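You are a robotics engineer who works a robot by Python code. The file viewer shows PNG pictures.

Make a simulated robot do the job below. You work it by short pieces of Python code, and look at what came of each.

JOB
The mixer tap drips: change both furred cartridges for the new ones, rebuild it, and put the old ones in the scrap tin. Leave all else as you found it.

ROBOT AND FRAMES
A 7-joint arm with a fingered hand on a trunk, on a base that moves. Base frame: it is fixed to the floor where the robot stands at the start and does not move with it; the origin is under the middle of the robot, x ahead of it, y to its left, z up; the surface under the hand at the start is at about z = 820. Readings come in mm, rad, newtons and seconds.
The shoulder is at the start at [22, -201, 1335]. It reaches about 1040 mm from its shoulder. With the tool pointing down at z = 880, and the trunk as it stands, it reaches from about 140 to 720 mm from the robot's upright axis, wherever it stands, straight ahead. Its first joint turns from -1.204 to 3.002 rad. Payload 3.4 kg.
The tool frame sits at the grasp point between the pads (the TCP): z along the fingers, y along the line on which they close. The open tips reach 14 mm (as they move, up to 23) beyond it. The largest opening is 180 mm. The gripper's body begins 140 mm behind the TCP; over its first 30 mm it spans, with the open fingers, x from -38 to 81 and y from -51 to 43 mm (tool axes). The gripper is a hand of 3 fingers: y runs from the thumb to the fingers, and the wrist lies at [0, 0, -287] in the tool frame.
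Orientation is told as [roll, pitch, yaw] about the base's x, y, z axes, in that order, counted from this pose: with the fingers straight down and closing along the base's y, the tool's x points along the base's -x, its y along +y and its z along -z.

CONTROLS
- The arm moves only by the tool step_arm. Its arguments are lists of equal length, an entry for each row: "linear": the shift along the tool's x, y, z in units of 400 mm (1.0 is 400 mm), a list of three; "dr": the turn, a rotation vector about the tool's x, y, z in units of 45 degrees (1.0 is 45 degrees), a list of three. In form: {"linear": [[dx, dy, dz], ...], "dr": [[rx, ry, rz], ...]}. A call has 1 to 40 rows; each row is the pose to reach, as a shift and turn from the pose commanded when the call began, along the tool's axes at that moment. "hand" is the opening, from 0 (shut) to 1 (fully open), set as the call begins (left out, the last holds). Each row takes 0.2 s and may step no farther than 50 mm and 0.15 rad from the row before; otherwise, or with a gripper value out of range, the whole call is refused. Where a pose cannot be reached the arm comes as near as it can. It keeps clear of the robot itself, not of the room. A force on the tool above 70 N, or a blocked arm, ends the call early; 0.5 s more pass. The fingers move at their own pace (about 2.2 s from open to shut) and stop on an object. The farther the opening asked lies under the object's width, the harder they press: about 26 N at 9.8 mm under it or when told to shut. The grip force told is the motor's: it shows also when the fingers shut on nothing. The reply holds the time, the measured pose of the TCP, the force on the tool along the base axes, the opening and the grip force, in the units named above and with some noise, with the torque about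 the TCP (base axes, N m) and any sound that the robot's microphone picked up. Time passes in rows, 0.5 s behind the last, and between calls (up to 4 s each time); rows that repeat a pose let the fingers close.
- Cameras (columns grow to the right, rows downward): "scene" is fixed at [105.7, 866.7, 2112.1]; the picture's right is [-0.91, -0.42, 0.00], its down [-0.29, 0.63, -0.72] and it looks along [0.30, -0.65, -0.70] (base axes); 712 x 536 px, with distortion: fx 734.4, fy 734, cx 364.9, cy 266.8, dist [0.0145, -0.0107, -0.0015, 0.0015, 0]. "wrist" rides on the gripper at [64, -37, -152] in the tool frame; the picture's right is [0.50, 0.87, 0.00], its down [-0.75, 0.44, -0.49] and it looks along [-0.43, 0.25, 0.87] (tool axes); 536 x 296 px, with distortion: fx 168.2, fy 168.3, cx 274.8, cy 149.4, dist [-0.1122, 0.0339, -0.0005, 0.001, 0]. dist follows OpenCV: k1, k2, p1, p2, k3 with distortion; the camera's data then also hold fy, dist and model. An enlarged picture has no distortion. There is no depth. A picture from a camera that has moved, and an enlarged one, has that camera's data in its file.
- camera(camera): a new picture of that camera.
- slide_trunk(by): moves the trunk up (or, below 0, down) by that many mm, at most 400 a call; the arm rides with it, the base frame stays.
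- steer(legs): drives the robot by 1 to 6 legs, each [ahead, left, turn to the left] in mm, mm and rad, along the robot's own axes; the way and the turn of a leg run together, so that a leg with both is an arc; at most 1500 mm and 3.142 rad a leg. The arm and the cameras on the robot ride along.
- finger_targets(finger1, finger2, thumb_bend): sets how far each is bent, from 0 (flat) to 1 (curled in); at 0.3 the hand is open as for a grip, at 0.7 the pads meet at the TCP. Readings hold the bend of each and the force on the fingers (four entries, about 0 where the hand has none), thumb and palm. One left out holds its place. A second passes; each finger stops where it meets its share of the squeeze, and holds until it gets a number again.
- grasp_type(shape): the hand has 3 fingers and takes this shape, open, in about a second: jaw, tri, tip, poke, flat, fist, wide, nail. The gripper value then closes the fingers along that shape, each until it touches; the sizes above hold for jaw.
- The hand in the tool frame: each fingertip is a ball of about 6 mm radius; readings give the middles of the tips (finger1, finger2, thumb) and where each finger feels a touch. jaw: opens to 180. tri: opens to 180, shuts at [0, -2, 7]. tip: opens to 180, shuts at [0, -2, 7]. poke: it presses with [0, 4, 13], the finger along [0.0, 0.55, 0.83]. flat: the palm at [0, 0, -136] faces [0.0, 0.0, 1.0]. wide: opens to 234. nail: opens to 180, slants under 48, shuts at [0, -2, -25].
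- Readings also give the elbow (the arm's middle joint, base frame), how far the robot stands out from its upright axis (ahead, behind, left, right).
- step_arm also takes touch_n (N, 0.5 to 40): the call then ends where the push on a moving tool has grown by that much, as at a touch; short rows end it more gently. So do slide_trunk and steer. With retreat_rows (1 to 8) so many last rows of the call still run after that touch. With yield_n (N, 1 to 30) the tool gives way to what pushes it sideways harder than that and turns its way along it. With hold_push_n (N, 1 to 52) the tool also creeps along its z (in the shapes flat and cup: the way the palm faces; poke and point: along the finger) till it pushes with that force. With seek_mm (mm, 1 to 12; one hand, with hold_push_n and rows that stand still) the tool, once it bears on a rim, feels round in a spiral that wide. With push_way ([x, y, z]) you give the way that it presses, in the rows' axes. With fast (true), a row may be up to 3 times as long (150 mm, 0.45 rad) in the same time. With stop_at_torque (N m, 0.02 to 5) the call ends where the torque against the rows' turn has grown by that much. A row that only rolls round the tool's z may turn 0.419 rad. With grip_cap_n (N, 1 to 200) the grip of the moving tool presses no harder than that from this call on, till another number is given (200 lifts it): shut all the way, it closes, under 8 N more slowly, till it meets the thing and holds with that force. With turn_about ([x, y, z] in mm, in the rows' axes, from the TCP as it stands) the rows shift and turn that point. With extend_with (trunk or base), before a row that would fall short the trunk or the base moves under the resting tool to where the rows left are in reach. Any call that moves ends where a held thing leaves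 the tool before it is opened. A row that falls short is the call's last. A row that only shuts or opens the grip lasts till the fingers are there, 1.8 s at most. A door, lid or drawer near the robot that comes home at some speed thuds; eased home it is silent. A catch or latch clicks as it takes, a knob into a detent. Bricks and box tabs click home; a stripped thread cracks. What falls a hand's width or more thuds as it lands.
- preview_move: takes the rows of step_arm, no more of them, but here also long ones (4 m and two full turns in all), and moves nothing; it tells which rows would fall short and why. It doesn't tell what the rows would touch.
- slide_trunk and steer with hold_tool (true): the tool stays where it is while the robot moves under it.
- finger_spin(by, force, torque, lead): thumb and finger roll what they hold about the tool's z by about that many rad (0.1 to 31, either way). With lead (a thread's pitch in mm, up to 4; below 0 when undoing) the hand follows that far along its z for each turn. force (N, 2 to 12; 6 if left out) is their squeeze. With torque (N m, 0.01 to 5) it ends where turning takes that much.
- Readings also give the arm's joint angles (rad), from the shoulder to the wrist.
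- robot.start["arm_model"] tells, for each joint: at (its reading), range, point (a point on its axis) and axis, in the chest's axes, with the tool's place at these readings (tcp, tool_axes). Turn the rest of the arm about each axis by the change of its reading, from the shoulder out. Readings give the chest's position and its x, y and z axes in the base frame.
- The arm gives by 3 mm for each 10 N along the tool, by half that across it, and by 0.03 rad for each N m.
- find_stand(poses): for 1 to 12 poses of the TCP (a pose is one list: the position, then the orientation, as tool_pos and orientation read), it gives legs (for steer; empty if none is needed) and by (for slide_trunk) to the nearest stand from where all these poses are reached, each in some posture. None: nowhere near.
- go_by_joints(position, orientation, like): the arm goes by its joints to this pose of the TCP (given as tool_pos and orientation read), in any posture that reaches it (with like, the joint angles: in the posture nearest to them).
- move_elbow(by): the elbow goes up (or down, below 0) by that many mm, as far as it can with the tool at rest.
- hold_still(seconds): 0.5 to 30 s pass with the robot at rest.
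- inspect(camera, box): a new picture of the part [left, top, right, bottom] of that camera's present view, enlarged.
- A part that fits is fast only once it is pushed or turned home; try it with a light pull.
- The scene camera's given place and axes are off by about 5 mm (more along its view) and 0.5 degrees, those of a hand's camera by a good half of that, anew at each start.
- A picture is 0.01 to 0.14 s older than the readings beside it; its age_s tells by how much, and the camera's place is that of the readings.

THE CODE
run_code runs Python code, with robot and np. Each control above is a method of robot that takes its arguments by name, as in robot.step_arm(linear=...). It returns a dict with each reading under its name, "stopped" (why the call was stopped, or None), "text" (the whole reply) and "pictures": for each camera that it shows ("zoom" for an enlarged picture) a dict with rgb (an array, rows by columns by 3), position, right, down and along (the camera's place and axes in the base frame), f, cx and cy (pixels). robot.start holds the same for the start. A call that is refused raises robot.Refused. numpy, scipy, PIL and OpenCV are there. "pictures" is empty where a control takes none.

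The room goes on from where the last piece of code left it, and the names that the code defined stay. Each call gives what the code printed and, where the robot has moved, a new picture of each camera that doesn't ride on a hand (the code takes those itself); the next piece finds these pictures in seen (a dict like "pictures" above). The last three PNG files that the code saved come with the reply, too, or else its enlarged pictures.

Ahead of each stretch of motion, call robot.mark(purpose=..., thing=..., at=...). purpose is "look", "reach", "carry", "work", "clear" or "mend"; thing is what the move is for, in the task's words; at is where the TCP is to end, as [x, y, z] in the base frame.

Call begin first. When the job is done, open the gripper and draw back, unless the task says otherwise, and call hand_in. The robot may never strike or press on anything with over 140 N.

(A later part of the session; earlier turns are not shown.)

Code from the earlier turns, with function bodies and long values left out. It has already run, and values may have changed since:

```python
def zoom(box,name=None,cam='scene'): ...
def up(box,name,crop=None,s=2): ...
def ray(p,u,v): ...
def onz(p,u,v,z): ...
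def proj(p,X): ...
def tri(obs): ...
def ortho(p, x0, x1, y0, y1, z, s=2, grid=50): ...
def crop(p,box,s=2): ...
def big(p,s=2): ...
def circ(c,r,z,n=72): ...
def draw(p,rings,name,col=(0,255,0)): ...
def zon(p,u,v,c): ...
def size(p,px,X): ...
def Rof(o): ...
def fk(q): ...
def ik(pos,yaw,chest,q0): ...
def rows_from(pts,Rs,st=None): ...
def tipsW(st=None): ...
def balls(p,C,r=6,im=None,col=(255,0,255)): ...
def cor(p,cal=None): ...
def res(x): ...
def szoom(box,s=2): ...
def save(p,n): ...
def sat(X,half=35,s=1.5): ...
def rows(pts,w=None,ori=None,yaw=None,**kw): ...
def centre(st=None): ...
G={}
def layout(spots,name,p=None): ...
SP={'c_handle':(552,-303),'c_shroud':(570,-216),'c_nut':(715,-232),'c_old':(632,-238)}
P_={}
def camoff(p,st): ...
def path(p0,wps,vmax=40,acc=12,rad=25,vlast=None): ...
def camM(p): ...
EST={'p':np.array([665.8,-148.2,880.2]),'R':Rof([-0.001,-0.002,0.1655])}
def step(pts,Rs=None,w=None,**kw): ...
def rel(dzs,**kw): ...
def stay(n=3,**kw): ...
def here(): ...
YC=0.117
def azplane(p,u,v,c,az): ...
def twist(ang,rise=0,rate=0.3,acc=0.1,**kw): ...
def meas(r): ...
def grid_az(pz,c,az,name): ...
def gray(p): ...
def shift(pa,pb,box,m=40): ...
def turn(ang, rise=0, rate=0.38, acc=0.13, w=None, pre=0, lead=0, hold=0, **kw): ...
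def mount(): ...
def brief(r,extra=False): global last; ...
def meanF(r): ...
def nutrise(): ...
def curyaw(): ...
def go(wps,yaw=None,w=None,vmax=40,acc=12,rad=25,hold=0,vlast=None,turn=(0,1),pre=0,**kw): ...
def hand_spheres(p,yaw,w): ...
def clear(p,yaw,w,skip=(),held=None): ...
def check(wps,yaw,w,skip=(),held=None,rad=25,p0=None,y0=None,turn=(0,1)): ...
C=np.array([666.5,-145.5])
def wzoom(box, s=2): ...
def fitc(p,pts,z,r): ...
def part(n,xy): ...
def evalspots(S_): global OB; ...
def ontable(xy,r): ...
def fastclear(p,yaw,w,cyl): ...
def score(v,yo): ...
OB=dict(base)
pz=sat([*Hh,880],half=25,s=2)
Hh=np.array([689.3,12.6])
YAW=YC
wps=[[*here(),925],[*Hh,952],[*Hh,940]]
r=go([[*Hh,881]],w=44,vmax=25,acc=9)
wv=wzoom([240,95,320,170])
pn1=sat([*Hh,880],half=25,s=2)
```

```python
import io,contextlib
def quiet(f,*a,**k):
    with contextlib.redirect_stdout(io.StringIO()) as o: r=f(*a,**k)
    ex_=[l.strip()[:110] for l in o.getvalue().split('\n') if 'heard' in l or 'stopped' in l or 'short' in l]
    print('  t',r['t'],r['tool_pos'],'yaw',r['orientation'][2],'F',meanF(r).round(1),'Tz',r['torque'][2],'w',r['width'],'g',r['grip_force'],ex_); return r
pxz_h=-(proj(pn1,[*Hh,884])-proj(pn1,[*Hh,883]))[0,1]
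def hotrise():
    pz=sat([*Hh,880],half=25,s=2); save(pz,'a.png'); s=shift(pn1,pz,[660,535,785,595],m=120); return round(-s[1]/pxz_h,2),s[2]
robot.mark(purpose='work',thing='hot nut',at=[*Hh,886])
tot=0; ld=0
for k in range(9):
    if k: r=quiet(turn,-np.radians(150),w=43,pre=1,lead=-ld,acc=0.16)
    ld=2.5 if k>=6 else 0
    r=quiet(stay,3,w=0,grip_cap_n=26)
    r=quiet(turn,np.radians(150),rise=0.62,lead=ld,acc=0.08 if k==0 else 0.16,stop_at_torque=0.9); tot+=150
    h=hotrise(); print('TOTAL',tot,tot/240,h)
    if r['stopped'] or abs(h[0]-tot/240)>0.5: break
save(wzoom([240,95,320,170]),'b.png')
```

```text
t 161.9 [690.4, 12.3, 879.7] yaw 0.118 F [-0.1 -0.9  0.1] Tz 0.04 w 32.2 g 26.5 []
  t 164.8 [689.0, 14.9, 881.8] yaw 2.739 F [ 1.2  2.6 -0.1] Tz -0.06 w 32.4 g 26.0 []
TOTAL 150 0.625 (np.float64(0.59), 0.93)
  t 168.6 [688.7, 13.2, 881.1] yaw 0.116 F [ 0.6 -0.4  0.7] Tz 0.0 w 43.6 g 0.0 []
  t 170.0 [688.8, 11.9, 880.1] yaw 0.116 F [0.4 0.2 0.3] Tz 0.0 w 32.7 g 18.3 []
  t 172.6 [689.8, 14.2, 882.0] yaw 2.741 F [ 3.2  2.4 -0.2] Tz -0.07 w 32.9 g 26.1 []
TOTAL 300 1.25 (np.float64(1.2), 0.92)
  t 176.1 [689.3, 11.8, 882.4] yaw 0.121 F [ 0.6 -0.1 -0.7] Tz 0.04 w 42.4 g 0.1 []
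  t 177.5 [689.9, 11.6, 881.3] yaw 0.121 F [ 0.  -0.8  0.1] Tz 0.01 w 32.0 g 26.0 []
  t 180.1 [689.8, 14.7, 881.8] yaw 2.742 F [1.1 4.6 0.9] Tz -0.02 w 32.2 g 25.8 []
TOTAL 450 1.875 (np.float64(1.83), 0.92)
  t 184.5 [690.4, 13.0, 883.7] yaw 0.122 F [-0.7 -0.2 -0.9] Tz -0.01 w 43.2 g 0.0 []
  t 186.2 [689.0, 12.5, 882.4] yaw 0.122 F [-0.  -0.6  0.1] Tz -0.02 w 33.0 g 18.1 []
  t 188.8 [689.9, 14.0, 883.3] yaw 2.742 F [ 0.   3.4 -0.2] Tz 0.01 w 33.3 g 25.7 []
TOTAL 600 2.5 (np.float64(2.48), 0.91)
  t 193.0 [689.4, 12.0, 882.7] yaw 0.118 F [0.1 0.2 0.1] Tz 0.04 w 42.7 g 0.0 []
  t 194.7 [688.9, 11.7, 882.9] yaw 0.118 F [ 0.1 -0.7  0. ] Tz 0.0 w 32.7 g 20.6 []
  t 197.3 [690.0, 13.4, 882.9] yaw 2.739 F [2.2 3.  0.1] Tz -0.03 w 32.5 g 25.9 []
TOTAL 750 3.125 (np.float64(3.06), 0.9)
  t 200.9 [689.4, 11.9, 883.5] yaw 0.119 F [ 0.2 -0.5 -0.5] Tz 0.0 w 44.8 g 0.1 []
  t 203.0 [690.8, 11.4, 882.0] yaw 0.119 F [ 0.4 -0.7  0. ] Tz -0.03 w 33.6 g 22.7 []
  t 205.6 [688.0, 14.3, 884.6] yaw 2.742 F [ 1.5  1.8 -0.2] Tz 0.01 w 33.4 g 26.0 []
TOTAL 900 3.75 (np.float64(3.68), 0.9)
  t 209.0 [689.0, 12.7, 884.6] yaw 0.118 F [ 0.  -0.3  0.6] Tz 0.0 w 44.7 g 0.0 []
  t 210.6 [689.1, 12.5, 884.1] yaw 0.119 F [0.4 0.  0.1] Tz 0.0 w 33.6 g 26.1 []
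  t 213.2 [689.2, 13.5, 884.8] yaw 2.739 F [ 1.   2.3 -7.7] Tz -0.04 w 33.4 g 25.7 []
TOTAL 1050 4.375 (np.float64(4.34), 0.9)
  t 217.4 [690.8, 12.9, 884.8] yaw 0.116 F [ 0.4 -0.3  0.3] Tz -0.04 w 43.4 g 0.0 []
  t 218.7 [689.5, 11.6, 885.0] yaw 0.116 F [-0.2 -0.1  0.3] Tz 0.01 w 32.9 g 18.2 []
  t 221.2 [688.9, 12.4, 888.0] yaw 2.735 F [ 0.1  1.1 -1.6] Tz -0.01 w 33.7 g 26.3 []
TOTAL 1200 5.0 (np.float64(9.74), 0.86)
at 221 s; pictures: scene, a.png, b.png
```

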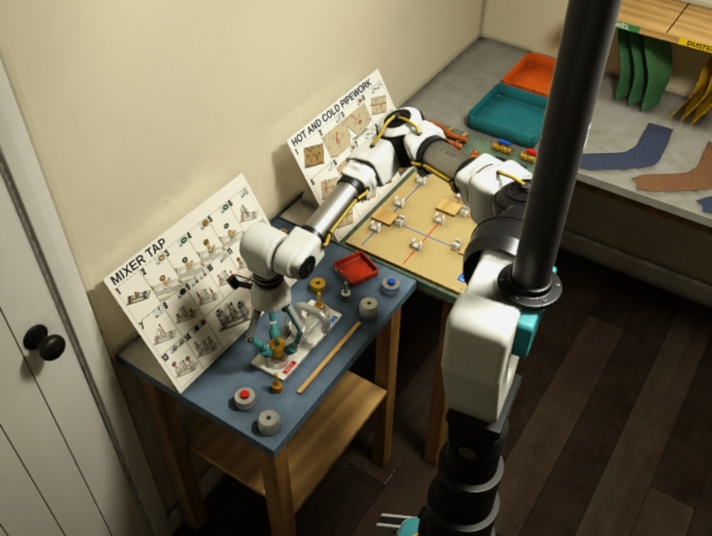

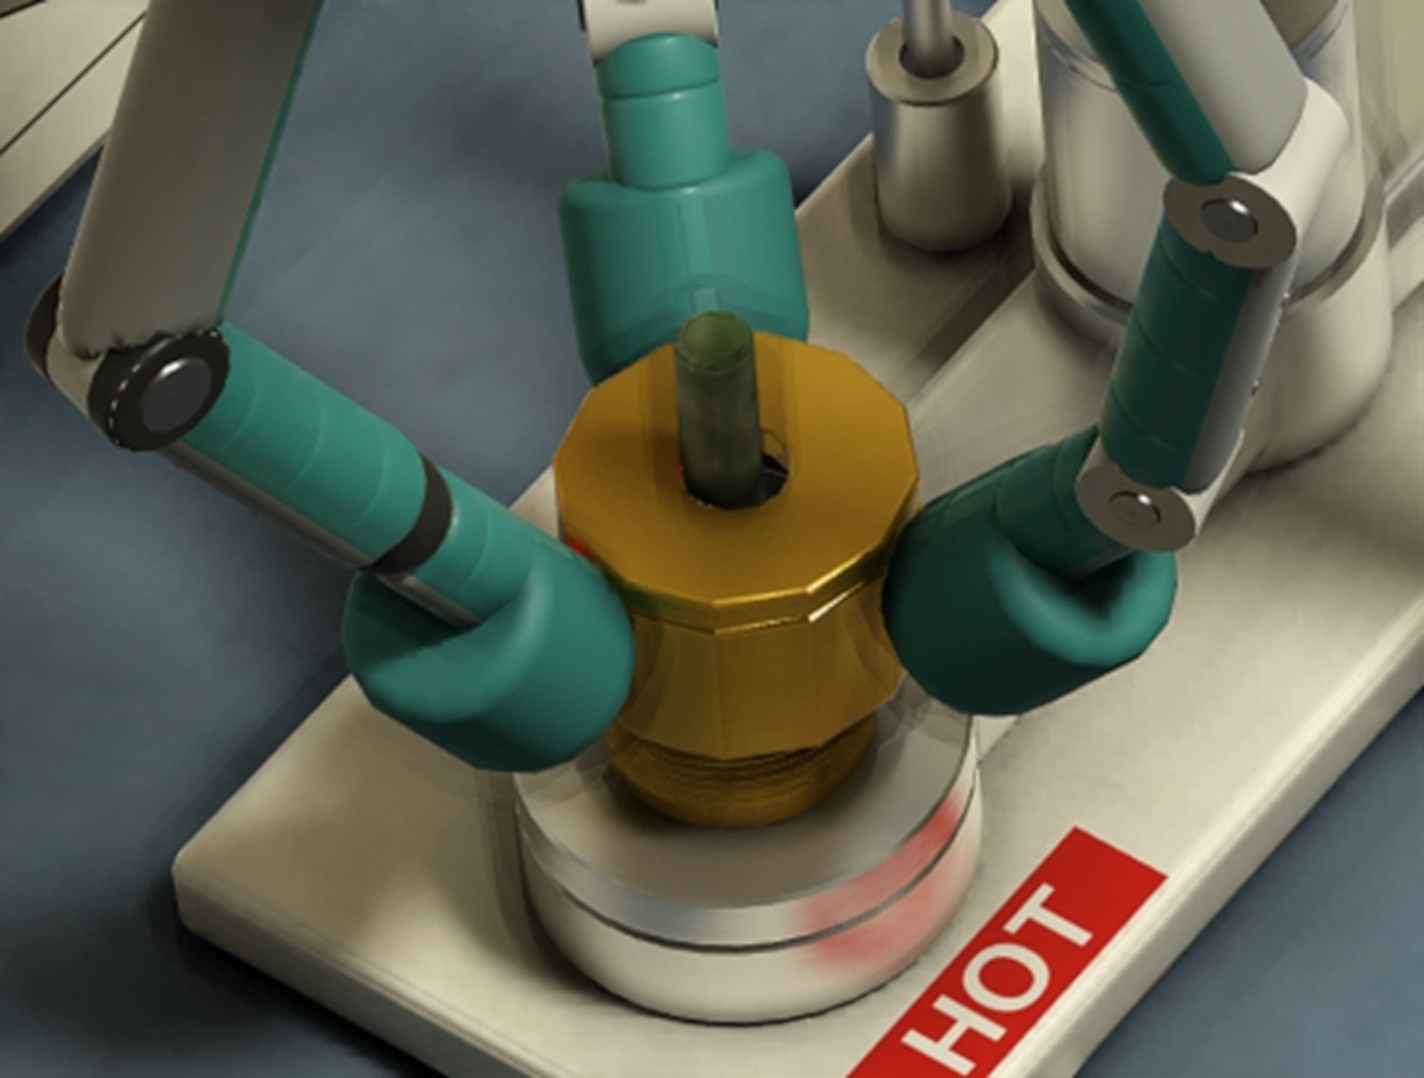

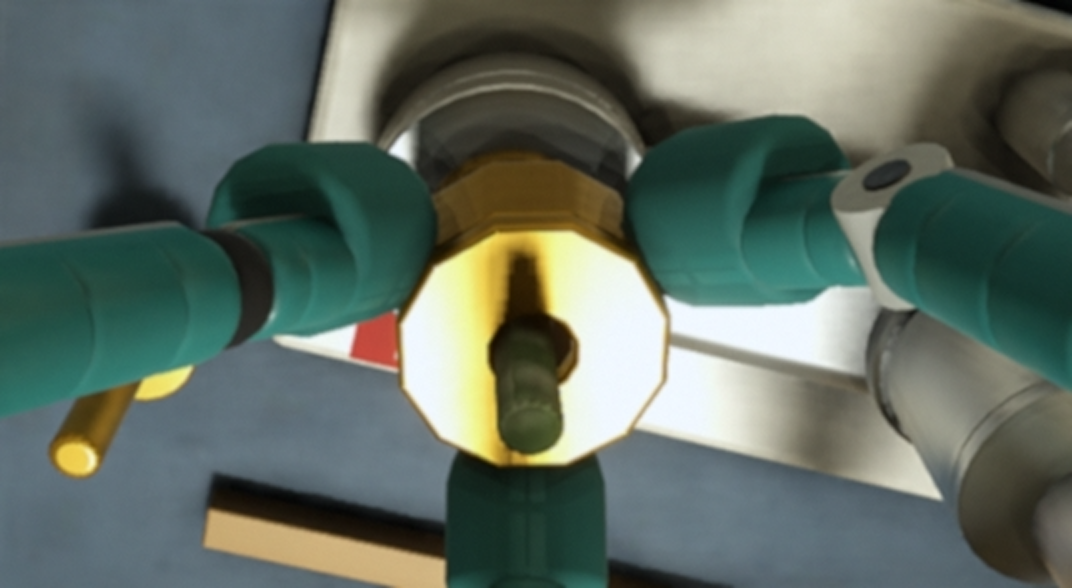

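```python
wv=wzoom([240,95,320,170]); ps=sat([*Hh,880],half=25,s=2)
print(tri([(wv,534,349),(ps,736,469)]))
OB['hot']=[(*Hh,24,855),(*Hh,14.5,866),(*Hh,11.2,880),(*Hh,4,911.5)]
for y in (156.7,146.7,136.7,126.7,96.7,66.7): print(y,clear([*SP['h_nut'],840],np.radians(y),45))
OB['h_nut']=part('nut',SP['h_nut'])
for y in (126.7,106.7,96.7,86.7,76.7,66.7): print(y,'old',clear([*SP['h_old'],847],np.radians(y),33)[:1],'new',clear([657.3,74.1,845],np.radians(y),33,skip=['newh'])[:1],'col',clear([*Hh,879],np.radians(y),33,skip=['hot'])[:1])
del OB['h_nut']
```

```text
(array([688.4,  11.1, 891.4]), [0.5, 0.5])
156.7 [(14.7, 'board'), (25.7, 'h_handle'), (48.8, 'hot')]
146.7 [(19.5, 'h_handle'), (19.8, 'board'), (54.2, 'newh')]
136.7 [(14.3, 'h_handle'), (20.3, 'board'), (58.5, 'newh')]
126.7 [(11.4, 'h_handle'), (15.1, 'board'), (64.8, 'newh')]
96.7 [(4.9, 'board'), (19.4, 'h_handle'), (41.9, 'hot')]
66.7 [(4.8, 'board'), (33.6, 'hot'), (40.3, 'h_handle')]
126.7 old [(-4.7, 'h_nut')] new [(0.5, 'hot')] col [(10.1, 'spoutbase')]
106.7 old [(4.3, 'h_nut')] new [(11.9, 'hot')] col [(4.1, 'spout')]
96.7 old [(10.6, 'h_nut')] new [(18.5, 'hot')] col [(3.7, 'spout')]
86.7 old [(9.8, 'h_handle')] new [(19.0, 'h_shroud')] col [(6.8, 'spout')]
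76.7 old [(3.3, 'h_handle')] new [(17.4, 'hot')] col [(12.0, 'spout')]
66.7 old [(-2.4, 'h_handle')] new [(10.9, 'hot')] col [(18.7, 'spout')]
at 221 s; pictures: 324_zoom.png, 325_zoom.png
```

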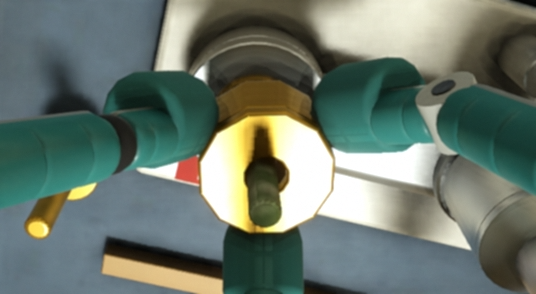

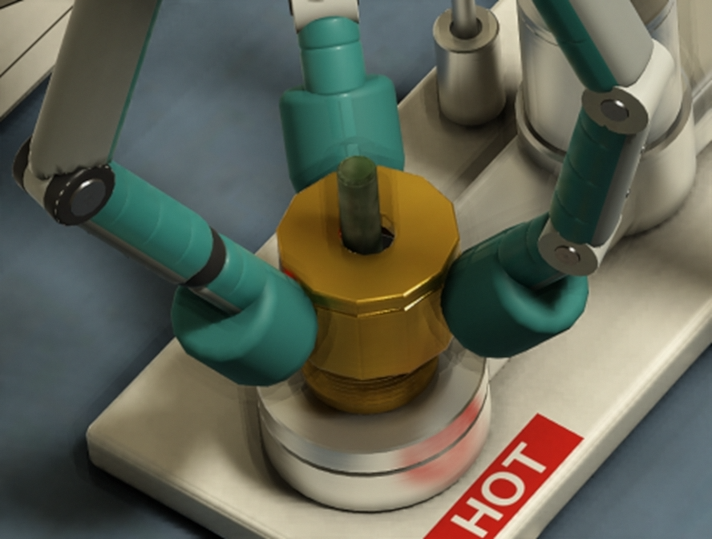

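```python
G['h_nut_free']=dict(last)
xy=SP['h_nut']=(775,89); YAW=np.radians(141.7)
h0=np.array(here())+[0.9,1.7]
wps=[[*h0,EST['p'][2]+3],[*h0,952],[*xy,925],[*xy,848]]
check(wps,YAW,34,rad=[2,14,35],turn=(0.4,0.9),skip=['hot'])
robot.mark(purpose='carry',thing='hot nut',at=[*xy,840])
r=go(wps,rad=[2,14,35],vmax=32,turn=(0.4,0.9))
r=go([[*xy,834]],vmax=4,acc=4,touch_n=3); P_['h_nut']=dict(last)
save(wzoom([240,95,320,170]),'a.png')
ph_old=sat([*Hh,880],half=25,s=2); save(ph_old,'b.png')
```

```text
check [(20.7, 'h_handle', [775.0, 89.0, 849.0]), (26.9, 'rod', [690.0, 13.0, 889.0]), (28.6, 'spoutbase', [690.0, 13.0, 889.0]), (31.7, 'board', [775.0, 89.0, 848.0])]
t 224.2 pos [775.0, 88.9, 847.8] ori [-0.007, 0.001, 2.474] | cam [775.21  89.92 848.6 ] F [0.6, -0.1, -1.2] T [-0.02, 0.02, 0.02] w 33.7 g 25.5
    touch: [[15.8, 9.7, 5.9], [-15.8, 9.8, 7.0], [0.1, -16.6, 6.1]]
    tips [[18.2, 10.5, 6.1], [-18.0, 11.6, 7.6], [-0.6, -18.9, 4.8]] ff [25.2, 24.6, 0.0, 0.1, 24.6, 0.1]
    est [775.   89.1 848.1]
t 225.7 pos [775.8, 88.9, 841.1] ori [-0.005, 0.0, 2.474] | cam [774.31  88.81 841.78] F [-0.9, -0.5, -0.2] T [-0.01, -0.02, -0.04] w 33.5 g 26.1
    touch: [[16.7, 9.5, 6.9], [-16.4, 10.1, 6.5], [-0.3, -16.7, 5.5]]
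    stopped in row 5: the force on the tool changed by as much as was asked; the commanded pose now lies on the row's line, as far along as the tool got
    tips [[18.5, 10.4, 6.0], [-17.5, 11.8, 5.5], [-0.1, -20.6, 5.9]] ff [25.7, 24.2, 0.0, 0.0, 24.5, 0.1]
    est [775.   89.  841.4]
at 226 s; pictures: scene, a.png, b.png
```

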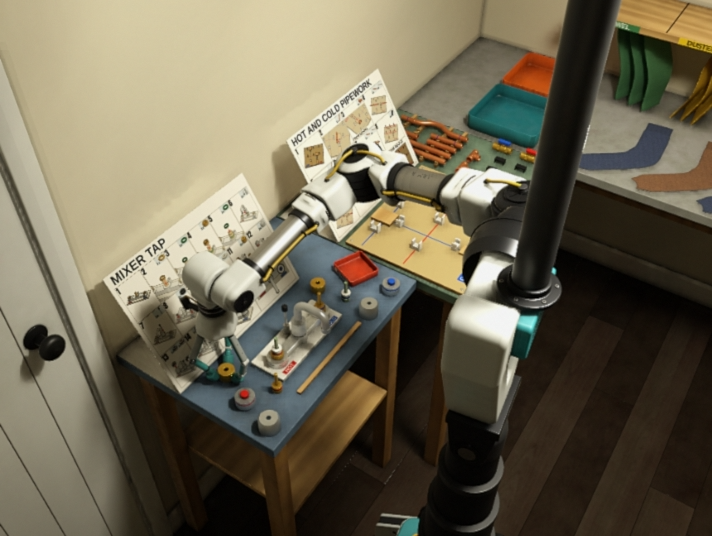

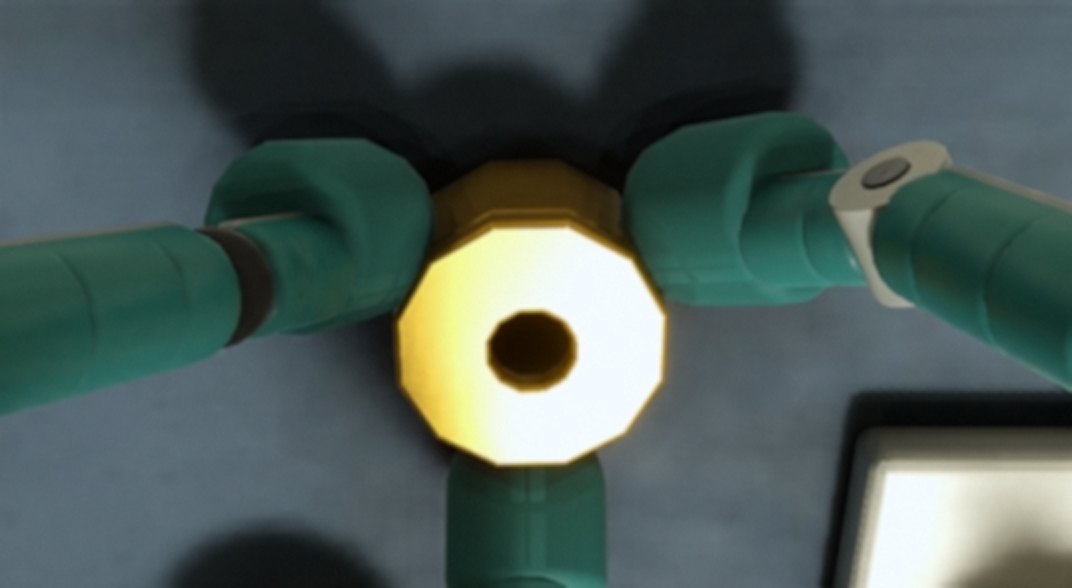

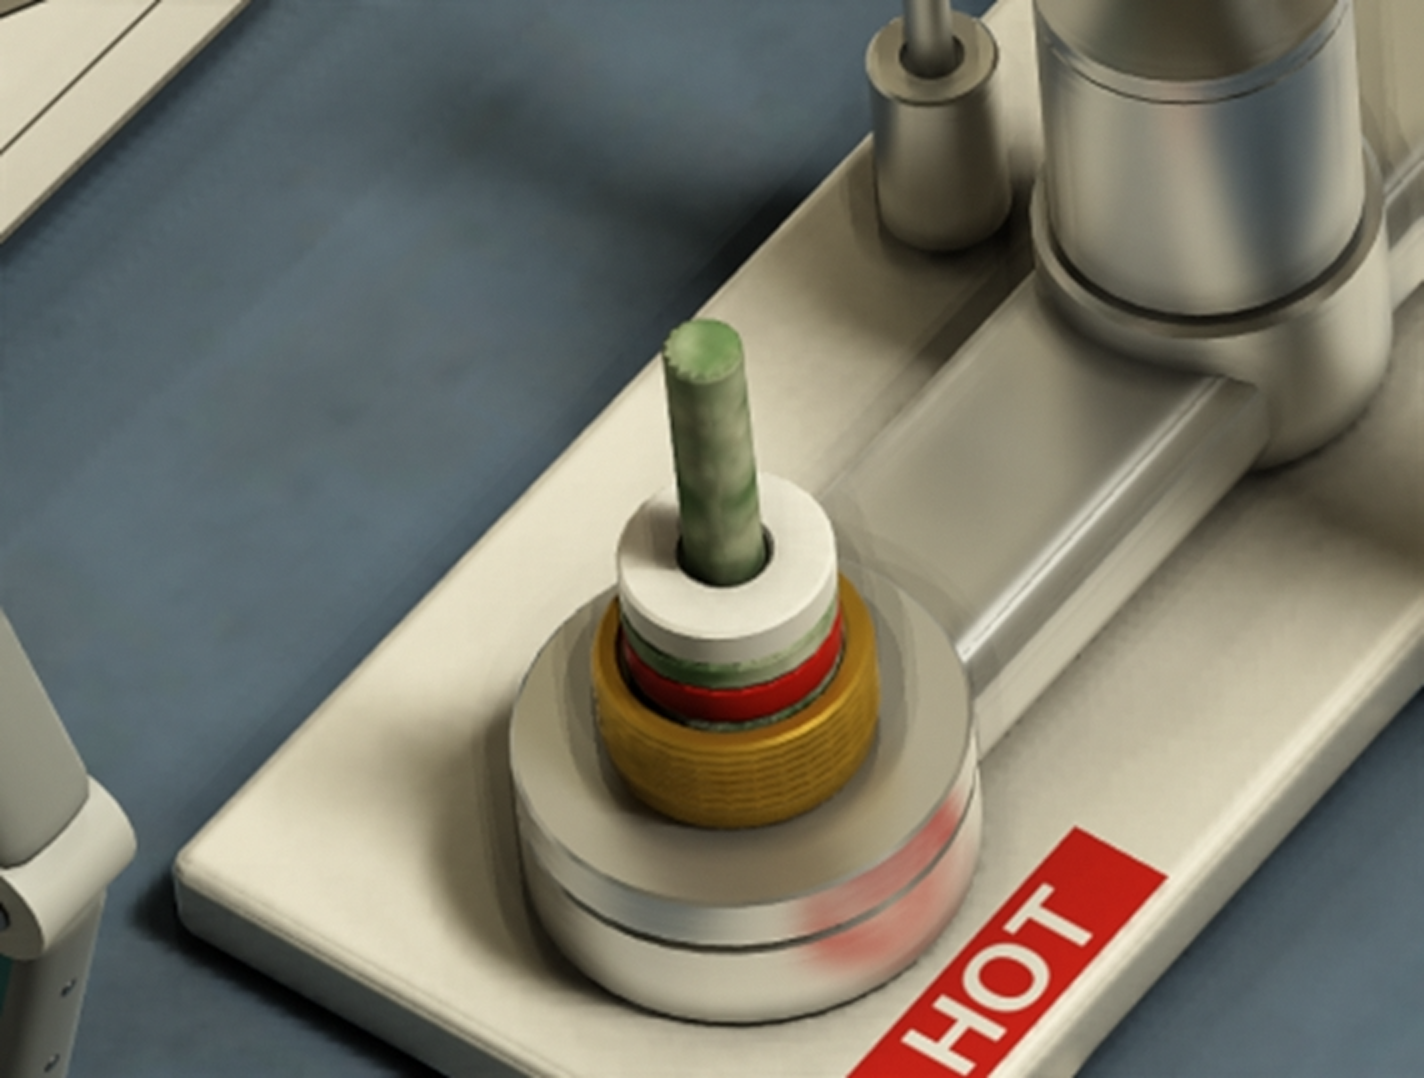

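```python
OB['h_nut']=part('nut',SP['h_nut'])
robot.mark(purpose='clear',thing='hot nut',at=[*here(),890])
r=stay(1,w=44); w_hn=wzoom([240,95,320,170])
wps=[[*here(),920],[*Hh,948],[*Hh,880]]
check(wps,YAW,44,rad=[35,18])
robot.mark(purpose='reach',thing='old hot cartridge',at=[*Hh,880])
r=go(wps,rad=[35,18])
r=stay(4,w=0,grip_cap_n=14); print(centre()); G['h_old']=dict(last)
save(wzoom([240,95,320,170]),'a.png')
robot.mark(purpose='work',thing='old hot cartridge',at=[*Hh,893])
r=rel([1.5,4,8,13],touch_n=12)
save(wzoom([240,95,320,170]),'b.png'); save(sat([*Hh,880],half=25,s=2),'c.png')
```

```text
t 227.2 pos [775.6, 88.5, 840.9] ori [-0.007, 0.001, 2.474] | cam [775.4   87.99 842.39] F [0.3, -0.1, 0.5] T [0.01, 0.0, -0.01] w 45.0 g 0.0
    mean force: [0.28, -0.08, 0.21]
    tips [[24.4, 14.1, 6.1], [-24.4, 14.0, 6.5], [0.1, -27.7, 6.2]] ff [0.0, 0.0, 0.0, 0.0, 0.1, 0.0]
    est [775.2  88.7 841.5]
check [(2.8, 'h_nut', [775.0, 89.0, 843.0]), (8.7, 'hot', [689.0, 13.0, 880.0]), (13.0, 'rod', [689.0, 13.0, 880.0]), (15.9, 'spoutbase', [689.0, 13.0, 886.0])]
t 230.3 pos [689.8, 14.4, 882.4] ori [0.004, 0.006, 2.473] | cam [689.48  12.95 881.59] F [0.5, 0.0, 0.2] T [-0.02, 0.02, 0.01] w 45.1 g 0.1
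    tips [[24.4, 14.1, 6.1], [-24.4, 14.0, 6.5], [0.1, -27.7, 6.2]] ff [0.0, 0.1, 0.0, 0.1, 0.0, 0.0]
    est [689.4  13.  880.7]
t 232.5 pos [690.4, 13.8, 883.0] ori [0.001, 0.008, 2.473] | cam [689.8   13.37 883.36] F [0.1, 0.3, 5.3] T [0.01, -0.02, 0.02] w 19.0 g 14.3
    mean force: [0.17, 0.19, 1.15]
    touch: [[9.3, 6.7, 11.0], [-10.4, 5.8, 11.2], [-1.0, -9.8, 10.7]]
    tips [[11.5, 4.9, 4.2], [-11.4, 5.1, 6.3], [0.0, -9.8, 3.5]] ff [16.0, 18.2, 0.0, 0.1, 15.4, 0.0]
    est [689.7  13.2 881. ]
(array([689.2 ,  12.17]), 11.6, 878.3)
t 233.8 pos [689.7, 12.5, 893.1] ori [0.003, 0.007, 2.473] | cam [689.25  12.7  893.06] F [0.1, 1.4, -1.3] T [0.02, 0.0, -0.01] w 18.3 g 14.5
    touch: [[8.9, 7.1, 12.6], [-10.5, 6.6, 11.4], [-2.2, -9.5, 10.8]]
    tips [[10.8, 5.1, 6.4], [-11.4, 6.6, 5.5], [0.0, -9.8, 3.5]] ff [10.8, 11.2, 0.0, 0.1, 13.0, 0.0]
    est [689.6  13.  893.7]
at 234 s; pictures: scene, a.png, b.png, c.png
```

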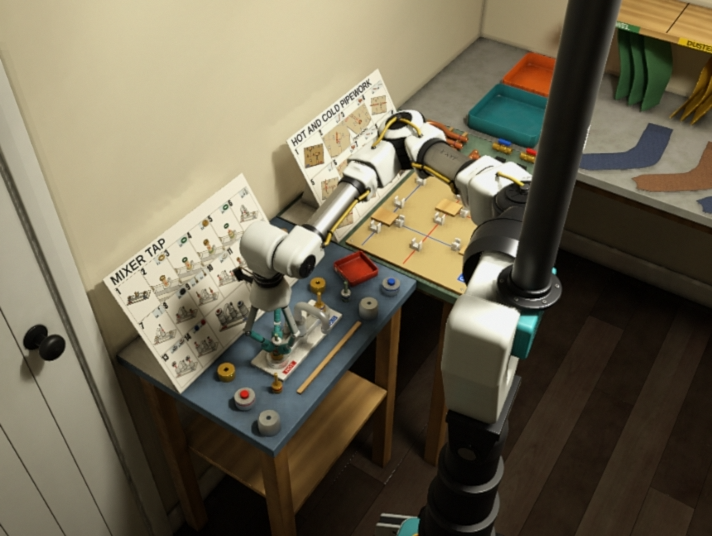

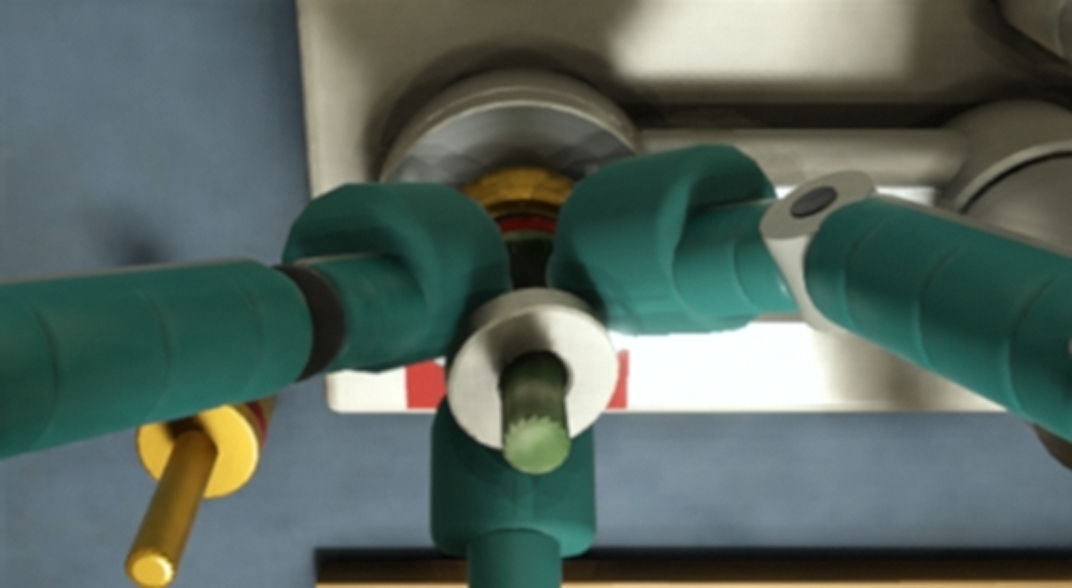

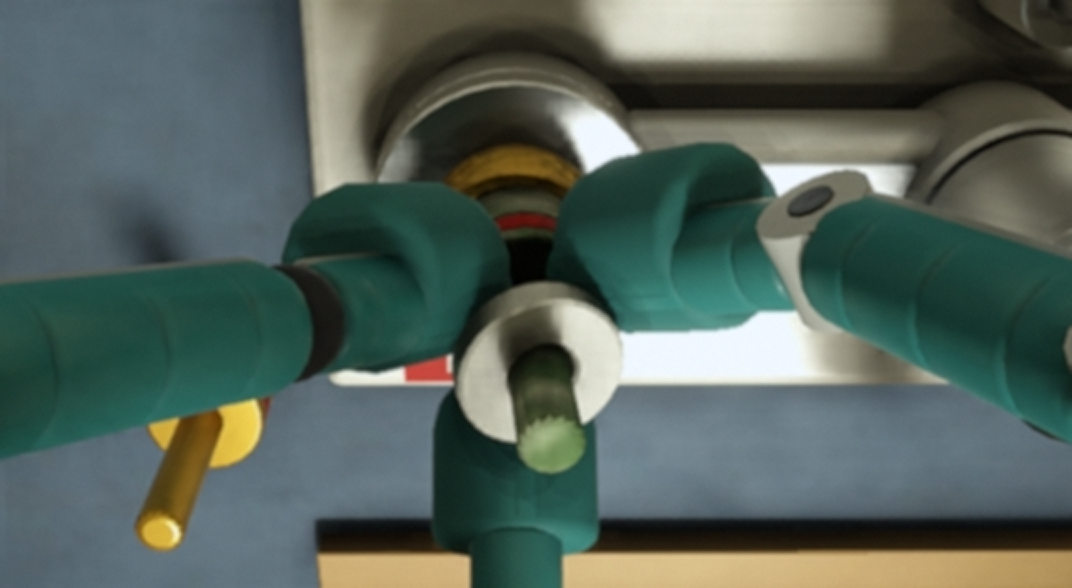

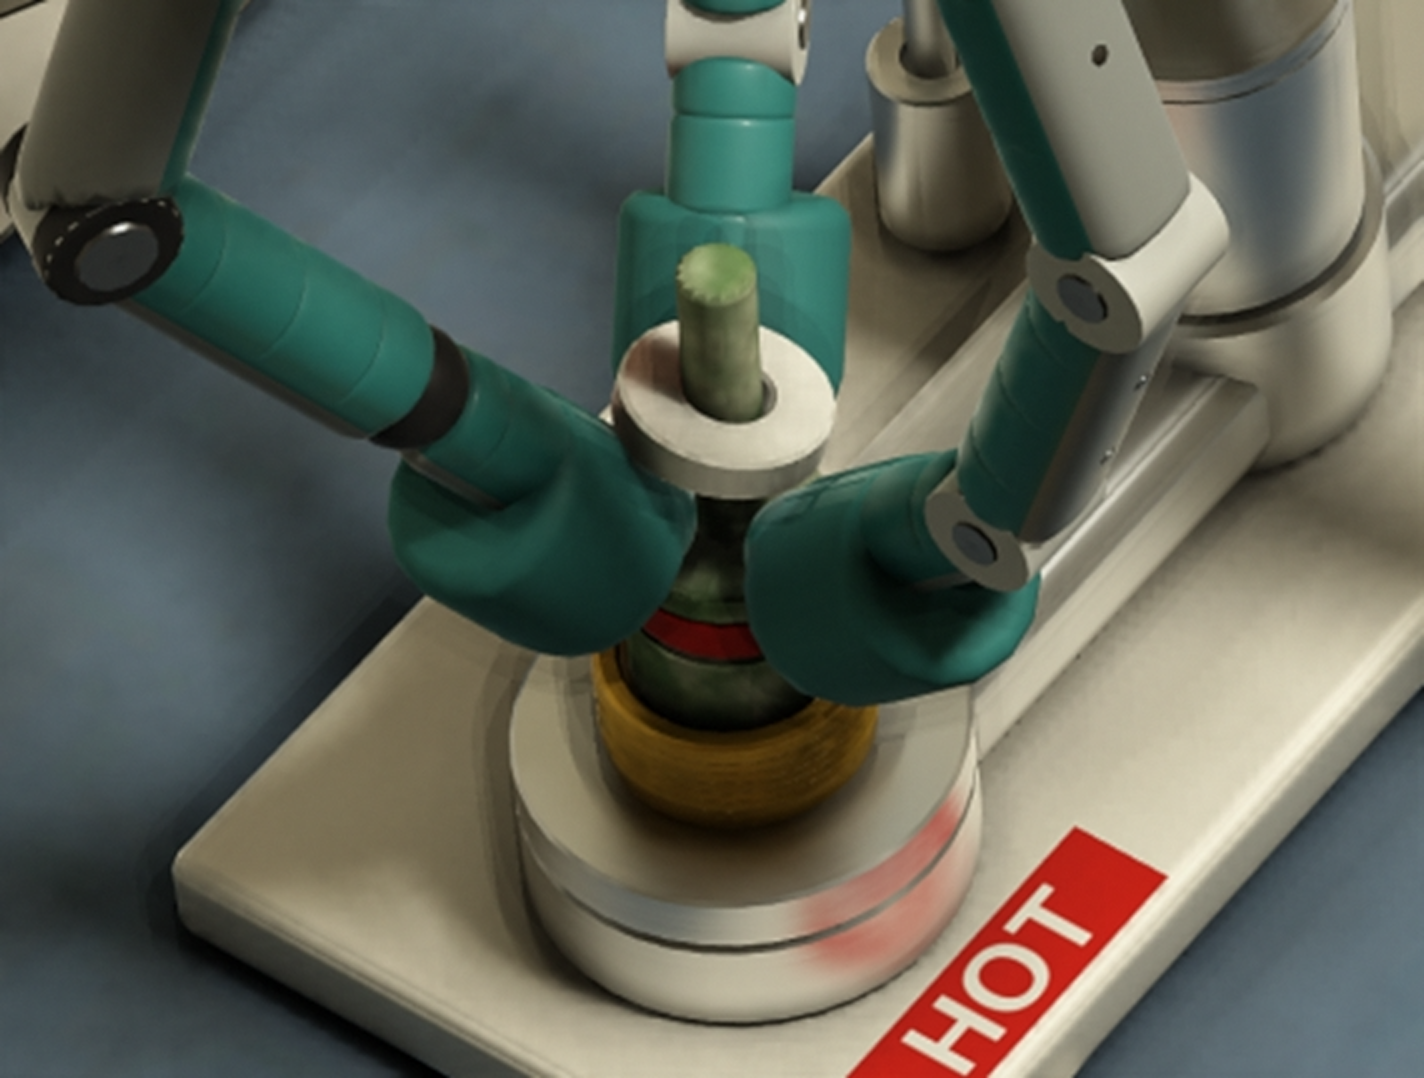

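```python
robot.mark(purpose='mend',thing='old hot cartridge',at=[*Hh,878])
r=rel([-2,-4.5,-7,-9.5,-11.5],touch_n=3)
save(sat([*Hh,880],half=25,s=2),'a.png')
```

```text
t 235.7 pos [689.3, 14.2, 883.6] ori [0.003, 0.007, 2.473] | cam [689.93  13.11 884.39] F [0.5, 1.4, -0.1] T [0.02, 0.0, 0.01] w 18.3 g 14.2
    touch: [[9.1, 7.0, 12.0], [-9.3, 5.8, 12.2], [-2.0, -9.5, 11.3]]
    stopped in row 5: the force on the tool changed by as much as was asked; the commanded pose now lies on the row's line, as far along as the tool got
    tips [[10.8, 5.1, 6.4], [-11.1, 5.2, 5.5], [0.0, -9.8, 3.5]] ff [11.3, 11.1, 0.1, 0.1, 13.2, 0.0]
    est [689.6  13.2 884. ]
at 236 s; pictures: scene, a.png
```

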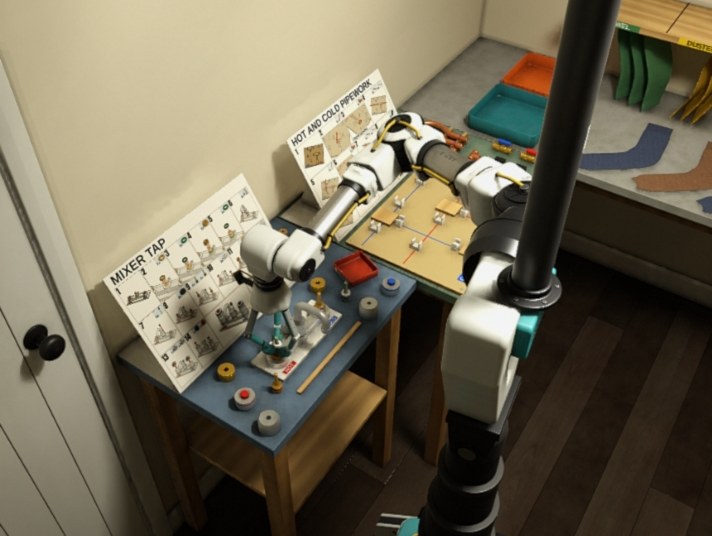

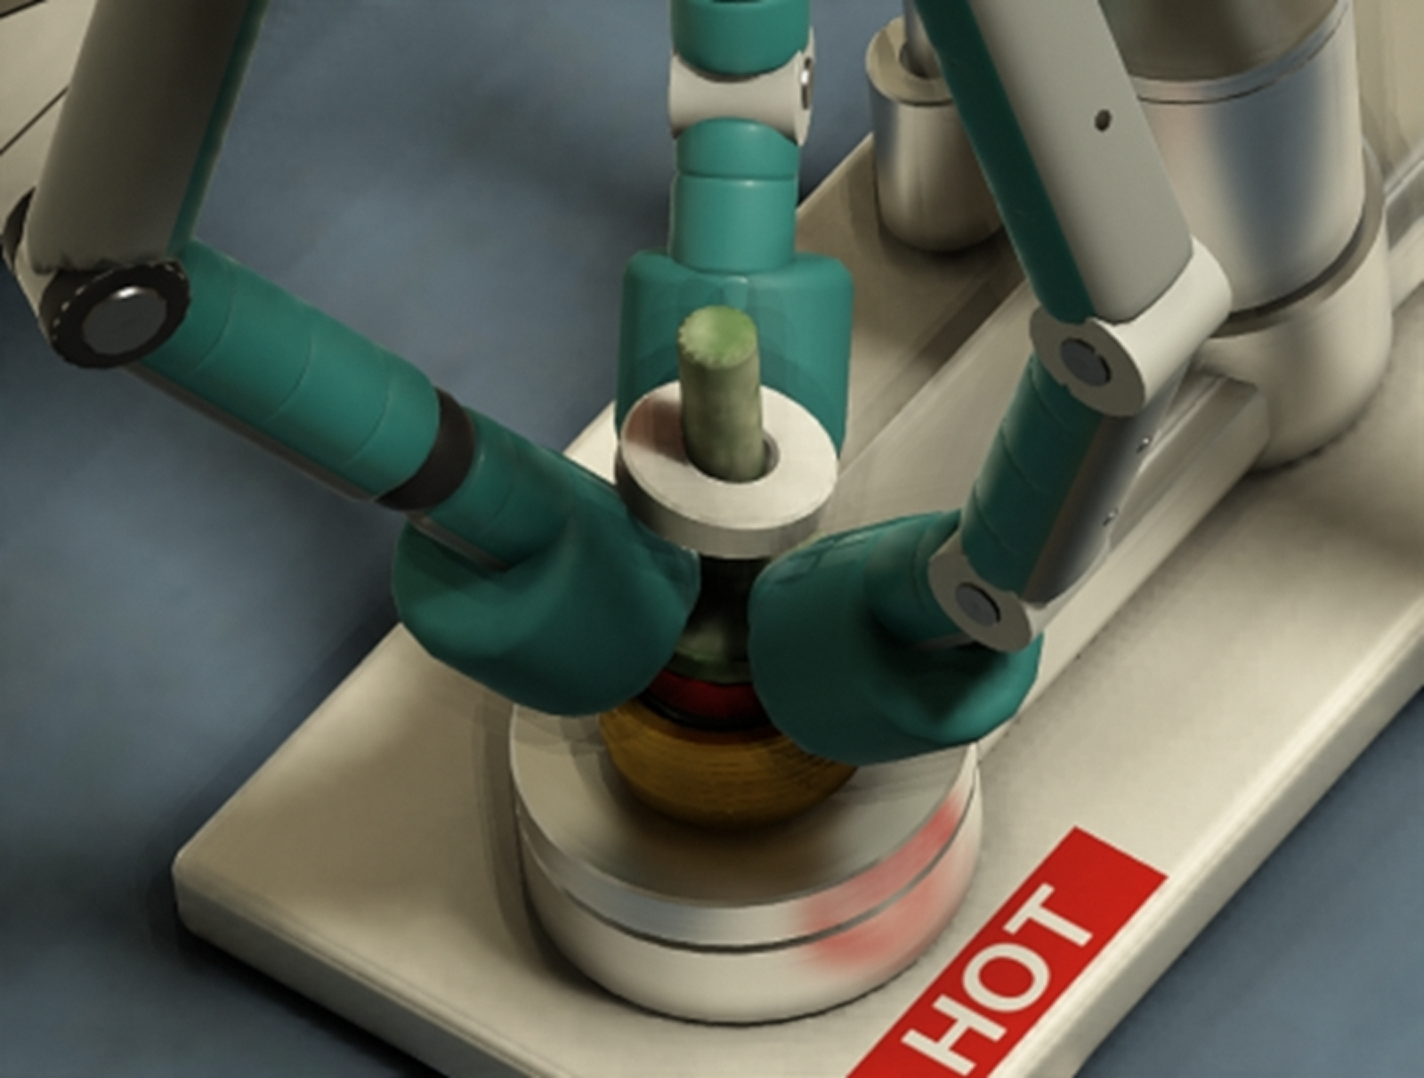

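```python
r=step([[*Hh,z] for z in (884,883.5,881,878.8,878.2)],w=32)
r=stay(4,w=0,grip_cap_n=12); print(centre()); G['h_old']=dict(last)
robot.mark(purpose='work',thing='old hot cartridge',at=[*Hh,891])
r=rel([1.5,4,8,13],touch_n=12)
save(wzoom([240,95,320,170]),'b.png'); save(sat([*Hh,880],half=25,s=2),'c.png')
```

```text
t 237.7 pos [687.6, 11.6, 877.6] ori [0.003, 0.007, 2.473] | cam [687.93  10.6  876.91] F [0.2, 0.7, 0.7] T [0.01, -0.04, -0.02] w 33.5 g 0.0
    tips [[20.4, 11.5, 6.4], [-20.6, 11.3, 7.1], [-0.5, -22.9, 6.7]] ff [0.1, 0.1, 0.0, 0.0, 0.1, 0.0]
    est [688.8  12.1 877.9]
t 239.2 pos [687.8, 12.0, 877.9] ori [0.001, 0.007, 2.473] | cam [688.21  10.95 877.08] F [1.5, 0.7, 0.3] T [0.03, -0.02, 0.0] w 18.7 g 8.9
    mean force: [0.74, 0.36, 0.58]
    touch: [[9.2, 5.5, 7.6], [-10.1, 5.0, 6.7], [-0.3, -11.9, 6.6]]
    tips [[11.2, 7.3, 6.9], [-11.9, 7.8, 7.7], [-0.4, -15.3, 8.1]] ff [6.7, 7.7, 0.0, 0.0, 9.4, 0.0]
    est [688.5  11.9 877.7]
(array([688.01,  13.04]), 16.7, 870.3)
t 240.7 pos [689.3, 12.7, 890.5] ori [0.003, 0.007, 2.473] | cam [690.96  11.58 888.99] F [0.7, -0.4, -0.6] T [0.05, 0.01, -0.02] w 19.2 g 8.1
    touch: [[9.6, 6.0, 7.5], [-9.3, 6.4, 8.1], [-0.3, -10.9, 7.3]]
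    tips [[11.2, 7.3, 6.9], [-11.9, 7.8, 7.7], [-0.4, -15.3, 8.1]] ff [7.2, 7.8, 0.0, 0.0, 8.4, 0.0]
    est [689.1  12.  890.4]
at 241 s; pictures: scene, b.png, c.png
```

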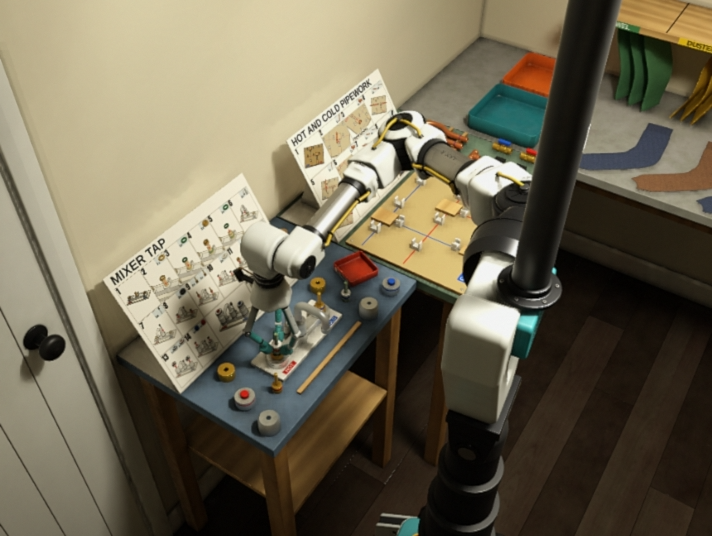

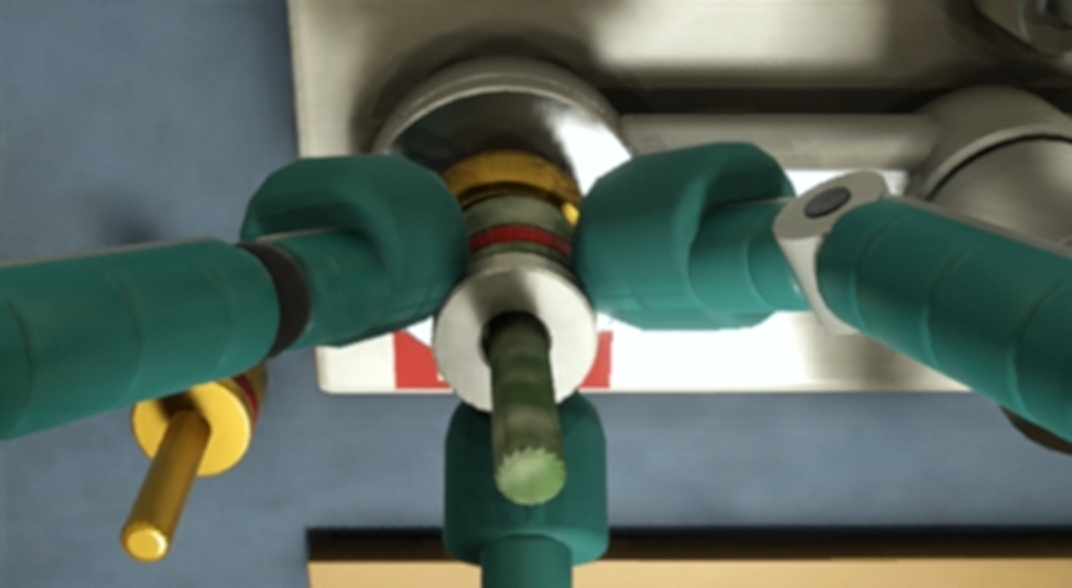

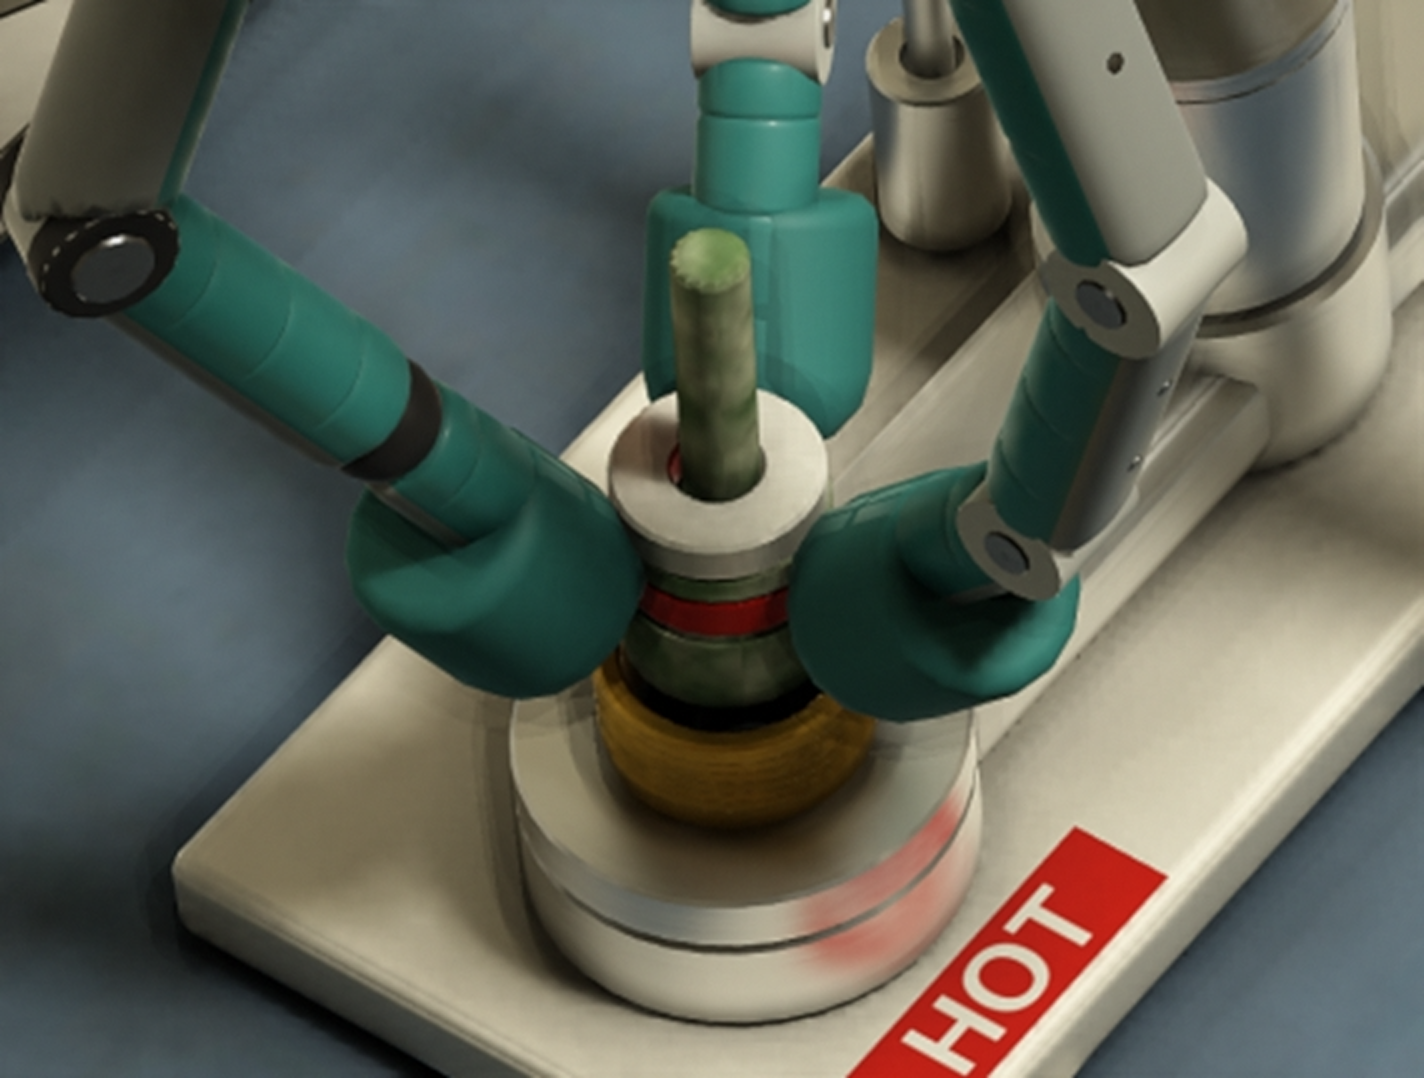

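```python
OB['hot']=[(*Hh,24,855),(*Hh,14.5,866)]
xy=SP['h_old']=(763,151); YAW=np.radians(91.7)
wps=[[*here(),908],[*xy,908],[*xy,853]]
check(wps,YAW,19,rad=[10,28],held=(11.5,23),turn=(0.25,0.8)); print(clear([*xy,845],YAW,32))
robot.mark(purpose='carry',thing='old hot cartridge',at=[*xy,845])
r=go(wps,rad=[10,28],vmax=32,turn=(0.25,0.8))
r=go([[*xy,838]],vmax=3.5,acc=4,touch_n=2.5); P_['h_old']=dict(last)
save(wzoom([240,95,320,170]),'a.png')
pz=sat([*Hh,865],half=25,s=2); save(pz,'b.png')
```

```text
check [(2.9, 'hot', [689.0, 12.0, 892.0]), (15.5, 'h_nut', [763.0, 151.0, 853.0]), (16.3, 'h_handle', [763.0, 151.0, 853.0]), (22.9, 'spoutbase', [689.0, 12.0, 892.0])]
[(11.5, 'h_nut'), (14.6, 'h_handle'), (33.7, 'board')]
t 243.8 pos [763.5, 150.3, 854.1] ori [0.002, -0.005, 1.599] | cam [763.32 152.34 855.12] F [0.7, -0.4, -0.5] T [0.02, -0.02, -0.01] w 18.5 g 8.9
    touch: [[9.0, 4.6, 7.1], [-8.3, 4.6, 6.3], [-0.2, -12.0, 7.4]]
    tips [[11.2, 7.3, 6.9], [-11.9, 7.8, 7.7], [-0.4, -15.3, 8.1]] ff [6.7, 7.6, 0.0, 0.0, 8.1, 0.0]
    est [763.1 151.1 853.6]
t 245.5 pos [762.4, 151.4, 844.1] ori [0.002, -0.005, 1.601] | cam [762.38 151.57 843.27] F [0.3, 0.2, 1.5] T [0.01, 0.0, 0.0] w 18.6 g 10.2
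    touch: [[8.9, 5.2, 5.8], [-9.5, 5.0, 7.1], [-0.1, -12.6, 7.7]]
    stopped in row 6: the force on the tool changed by as much as was asked; the commanded pose now lies on the row's line, as far along as the tool got
    tips [[11.7, 6.5, 6.0], [-12.5, 6.7, 6.9], [-0.4, -15.3, 8.1]] ff [8.6, 9.9, 0.0, 0.1, 10.4, 0.0]
    est [762.8 151.2 843.7]
at 245 s; pictures: scene, a.png, b.png
```

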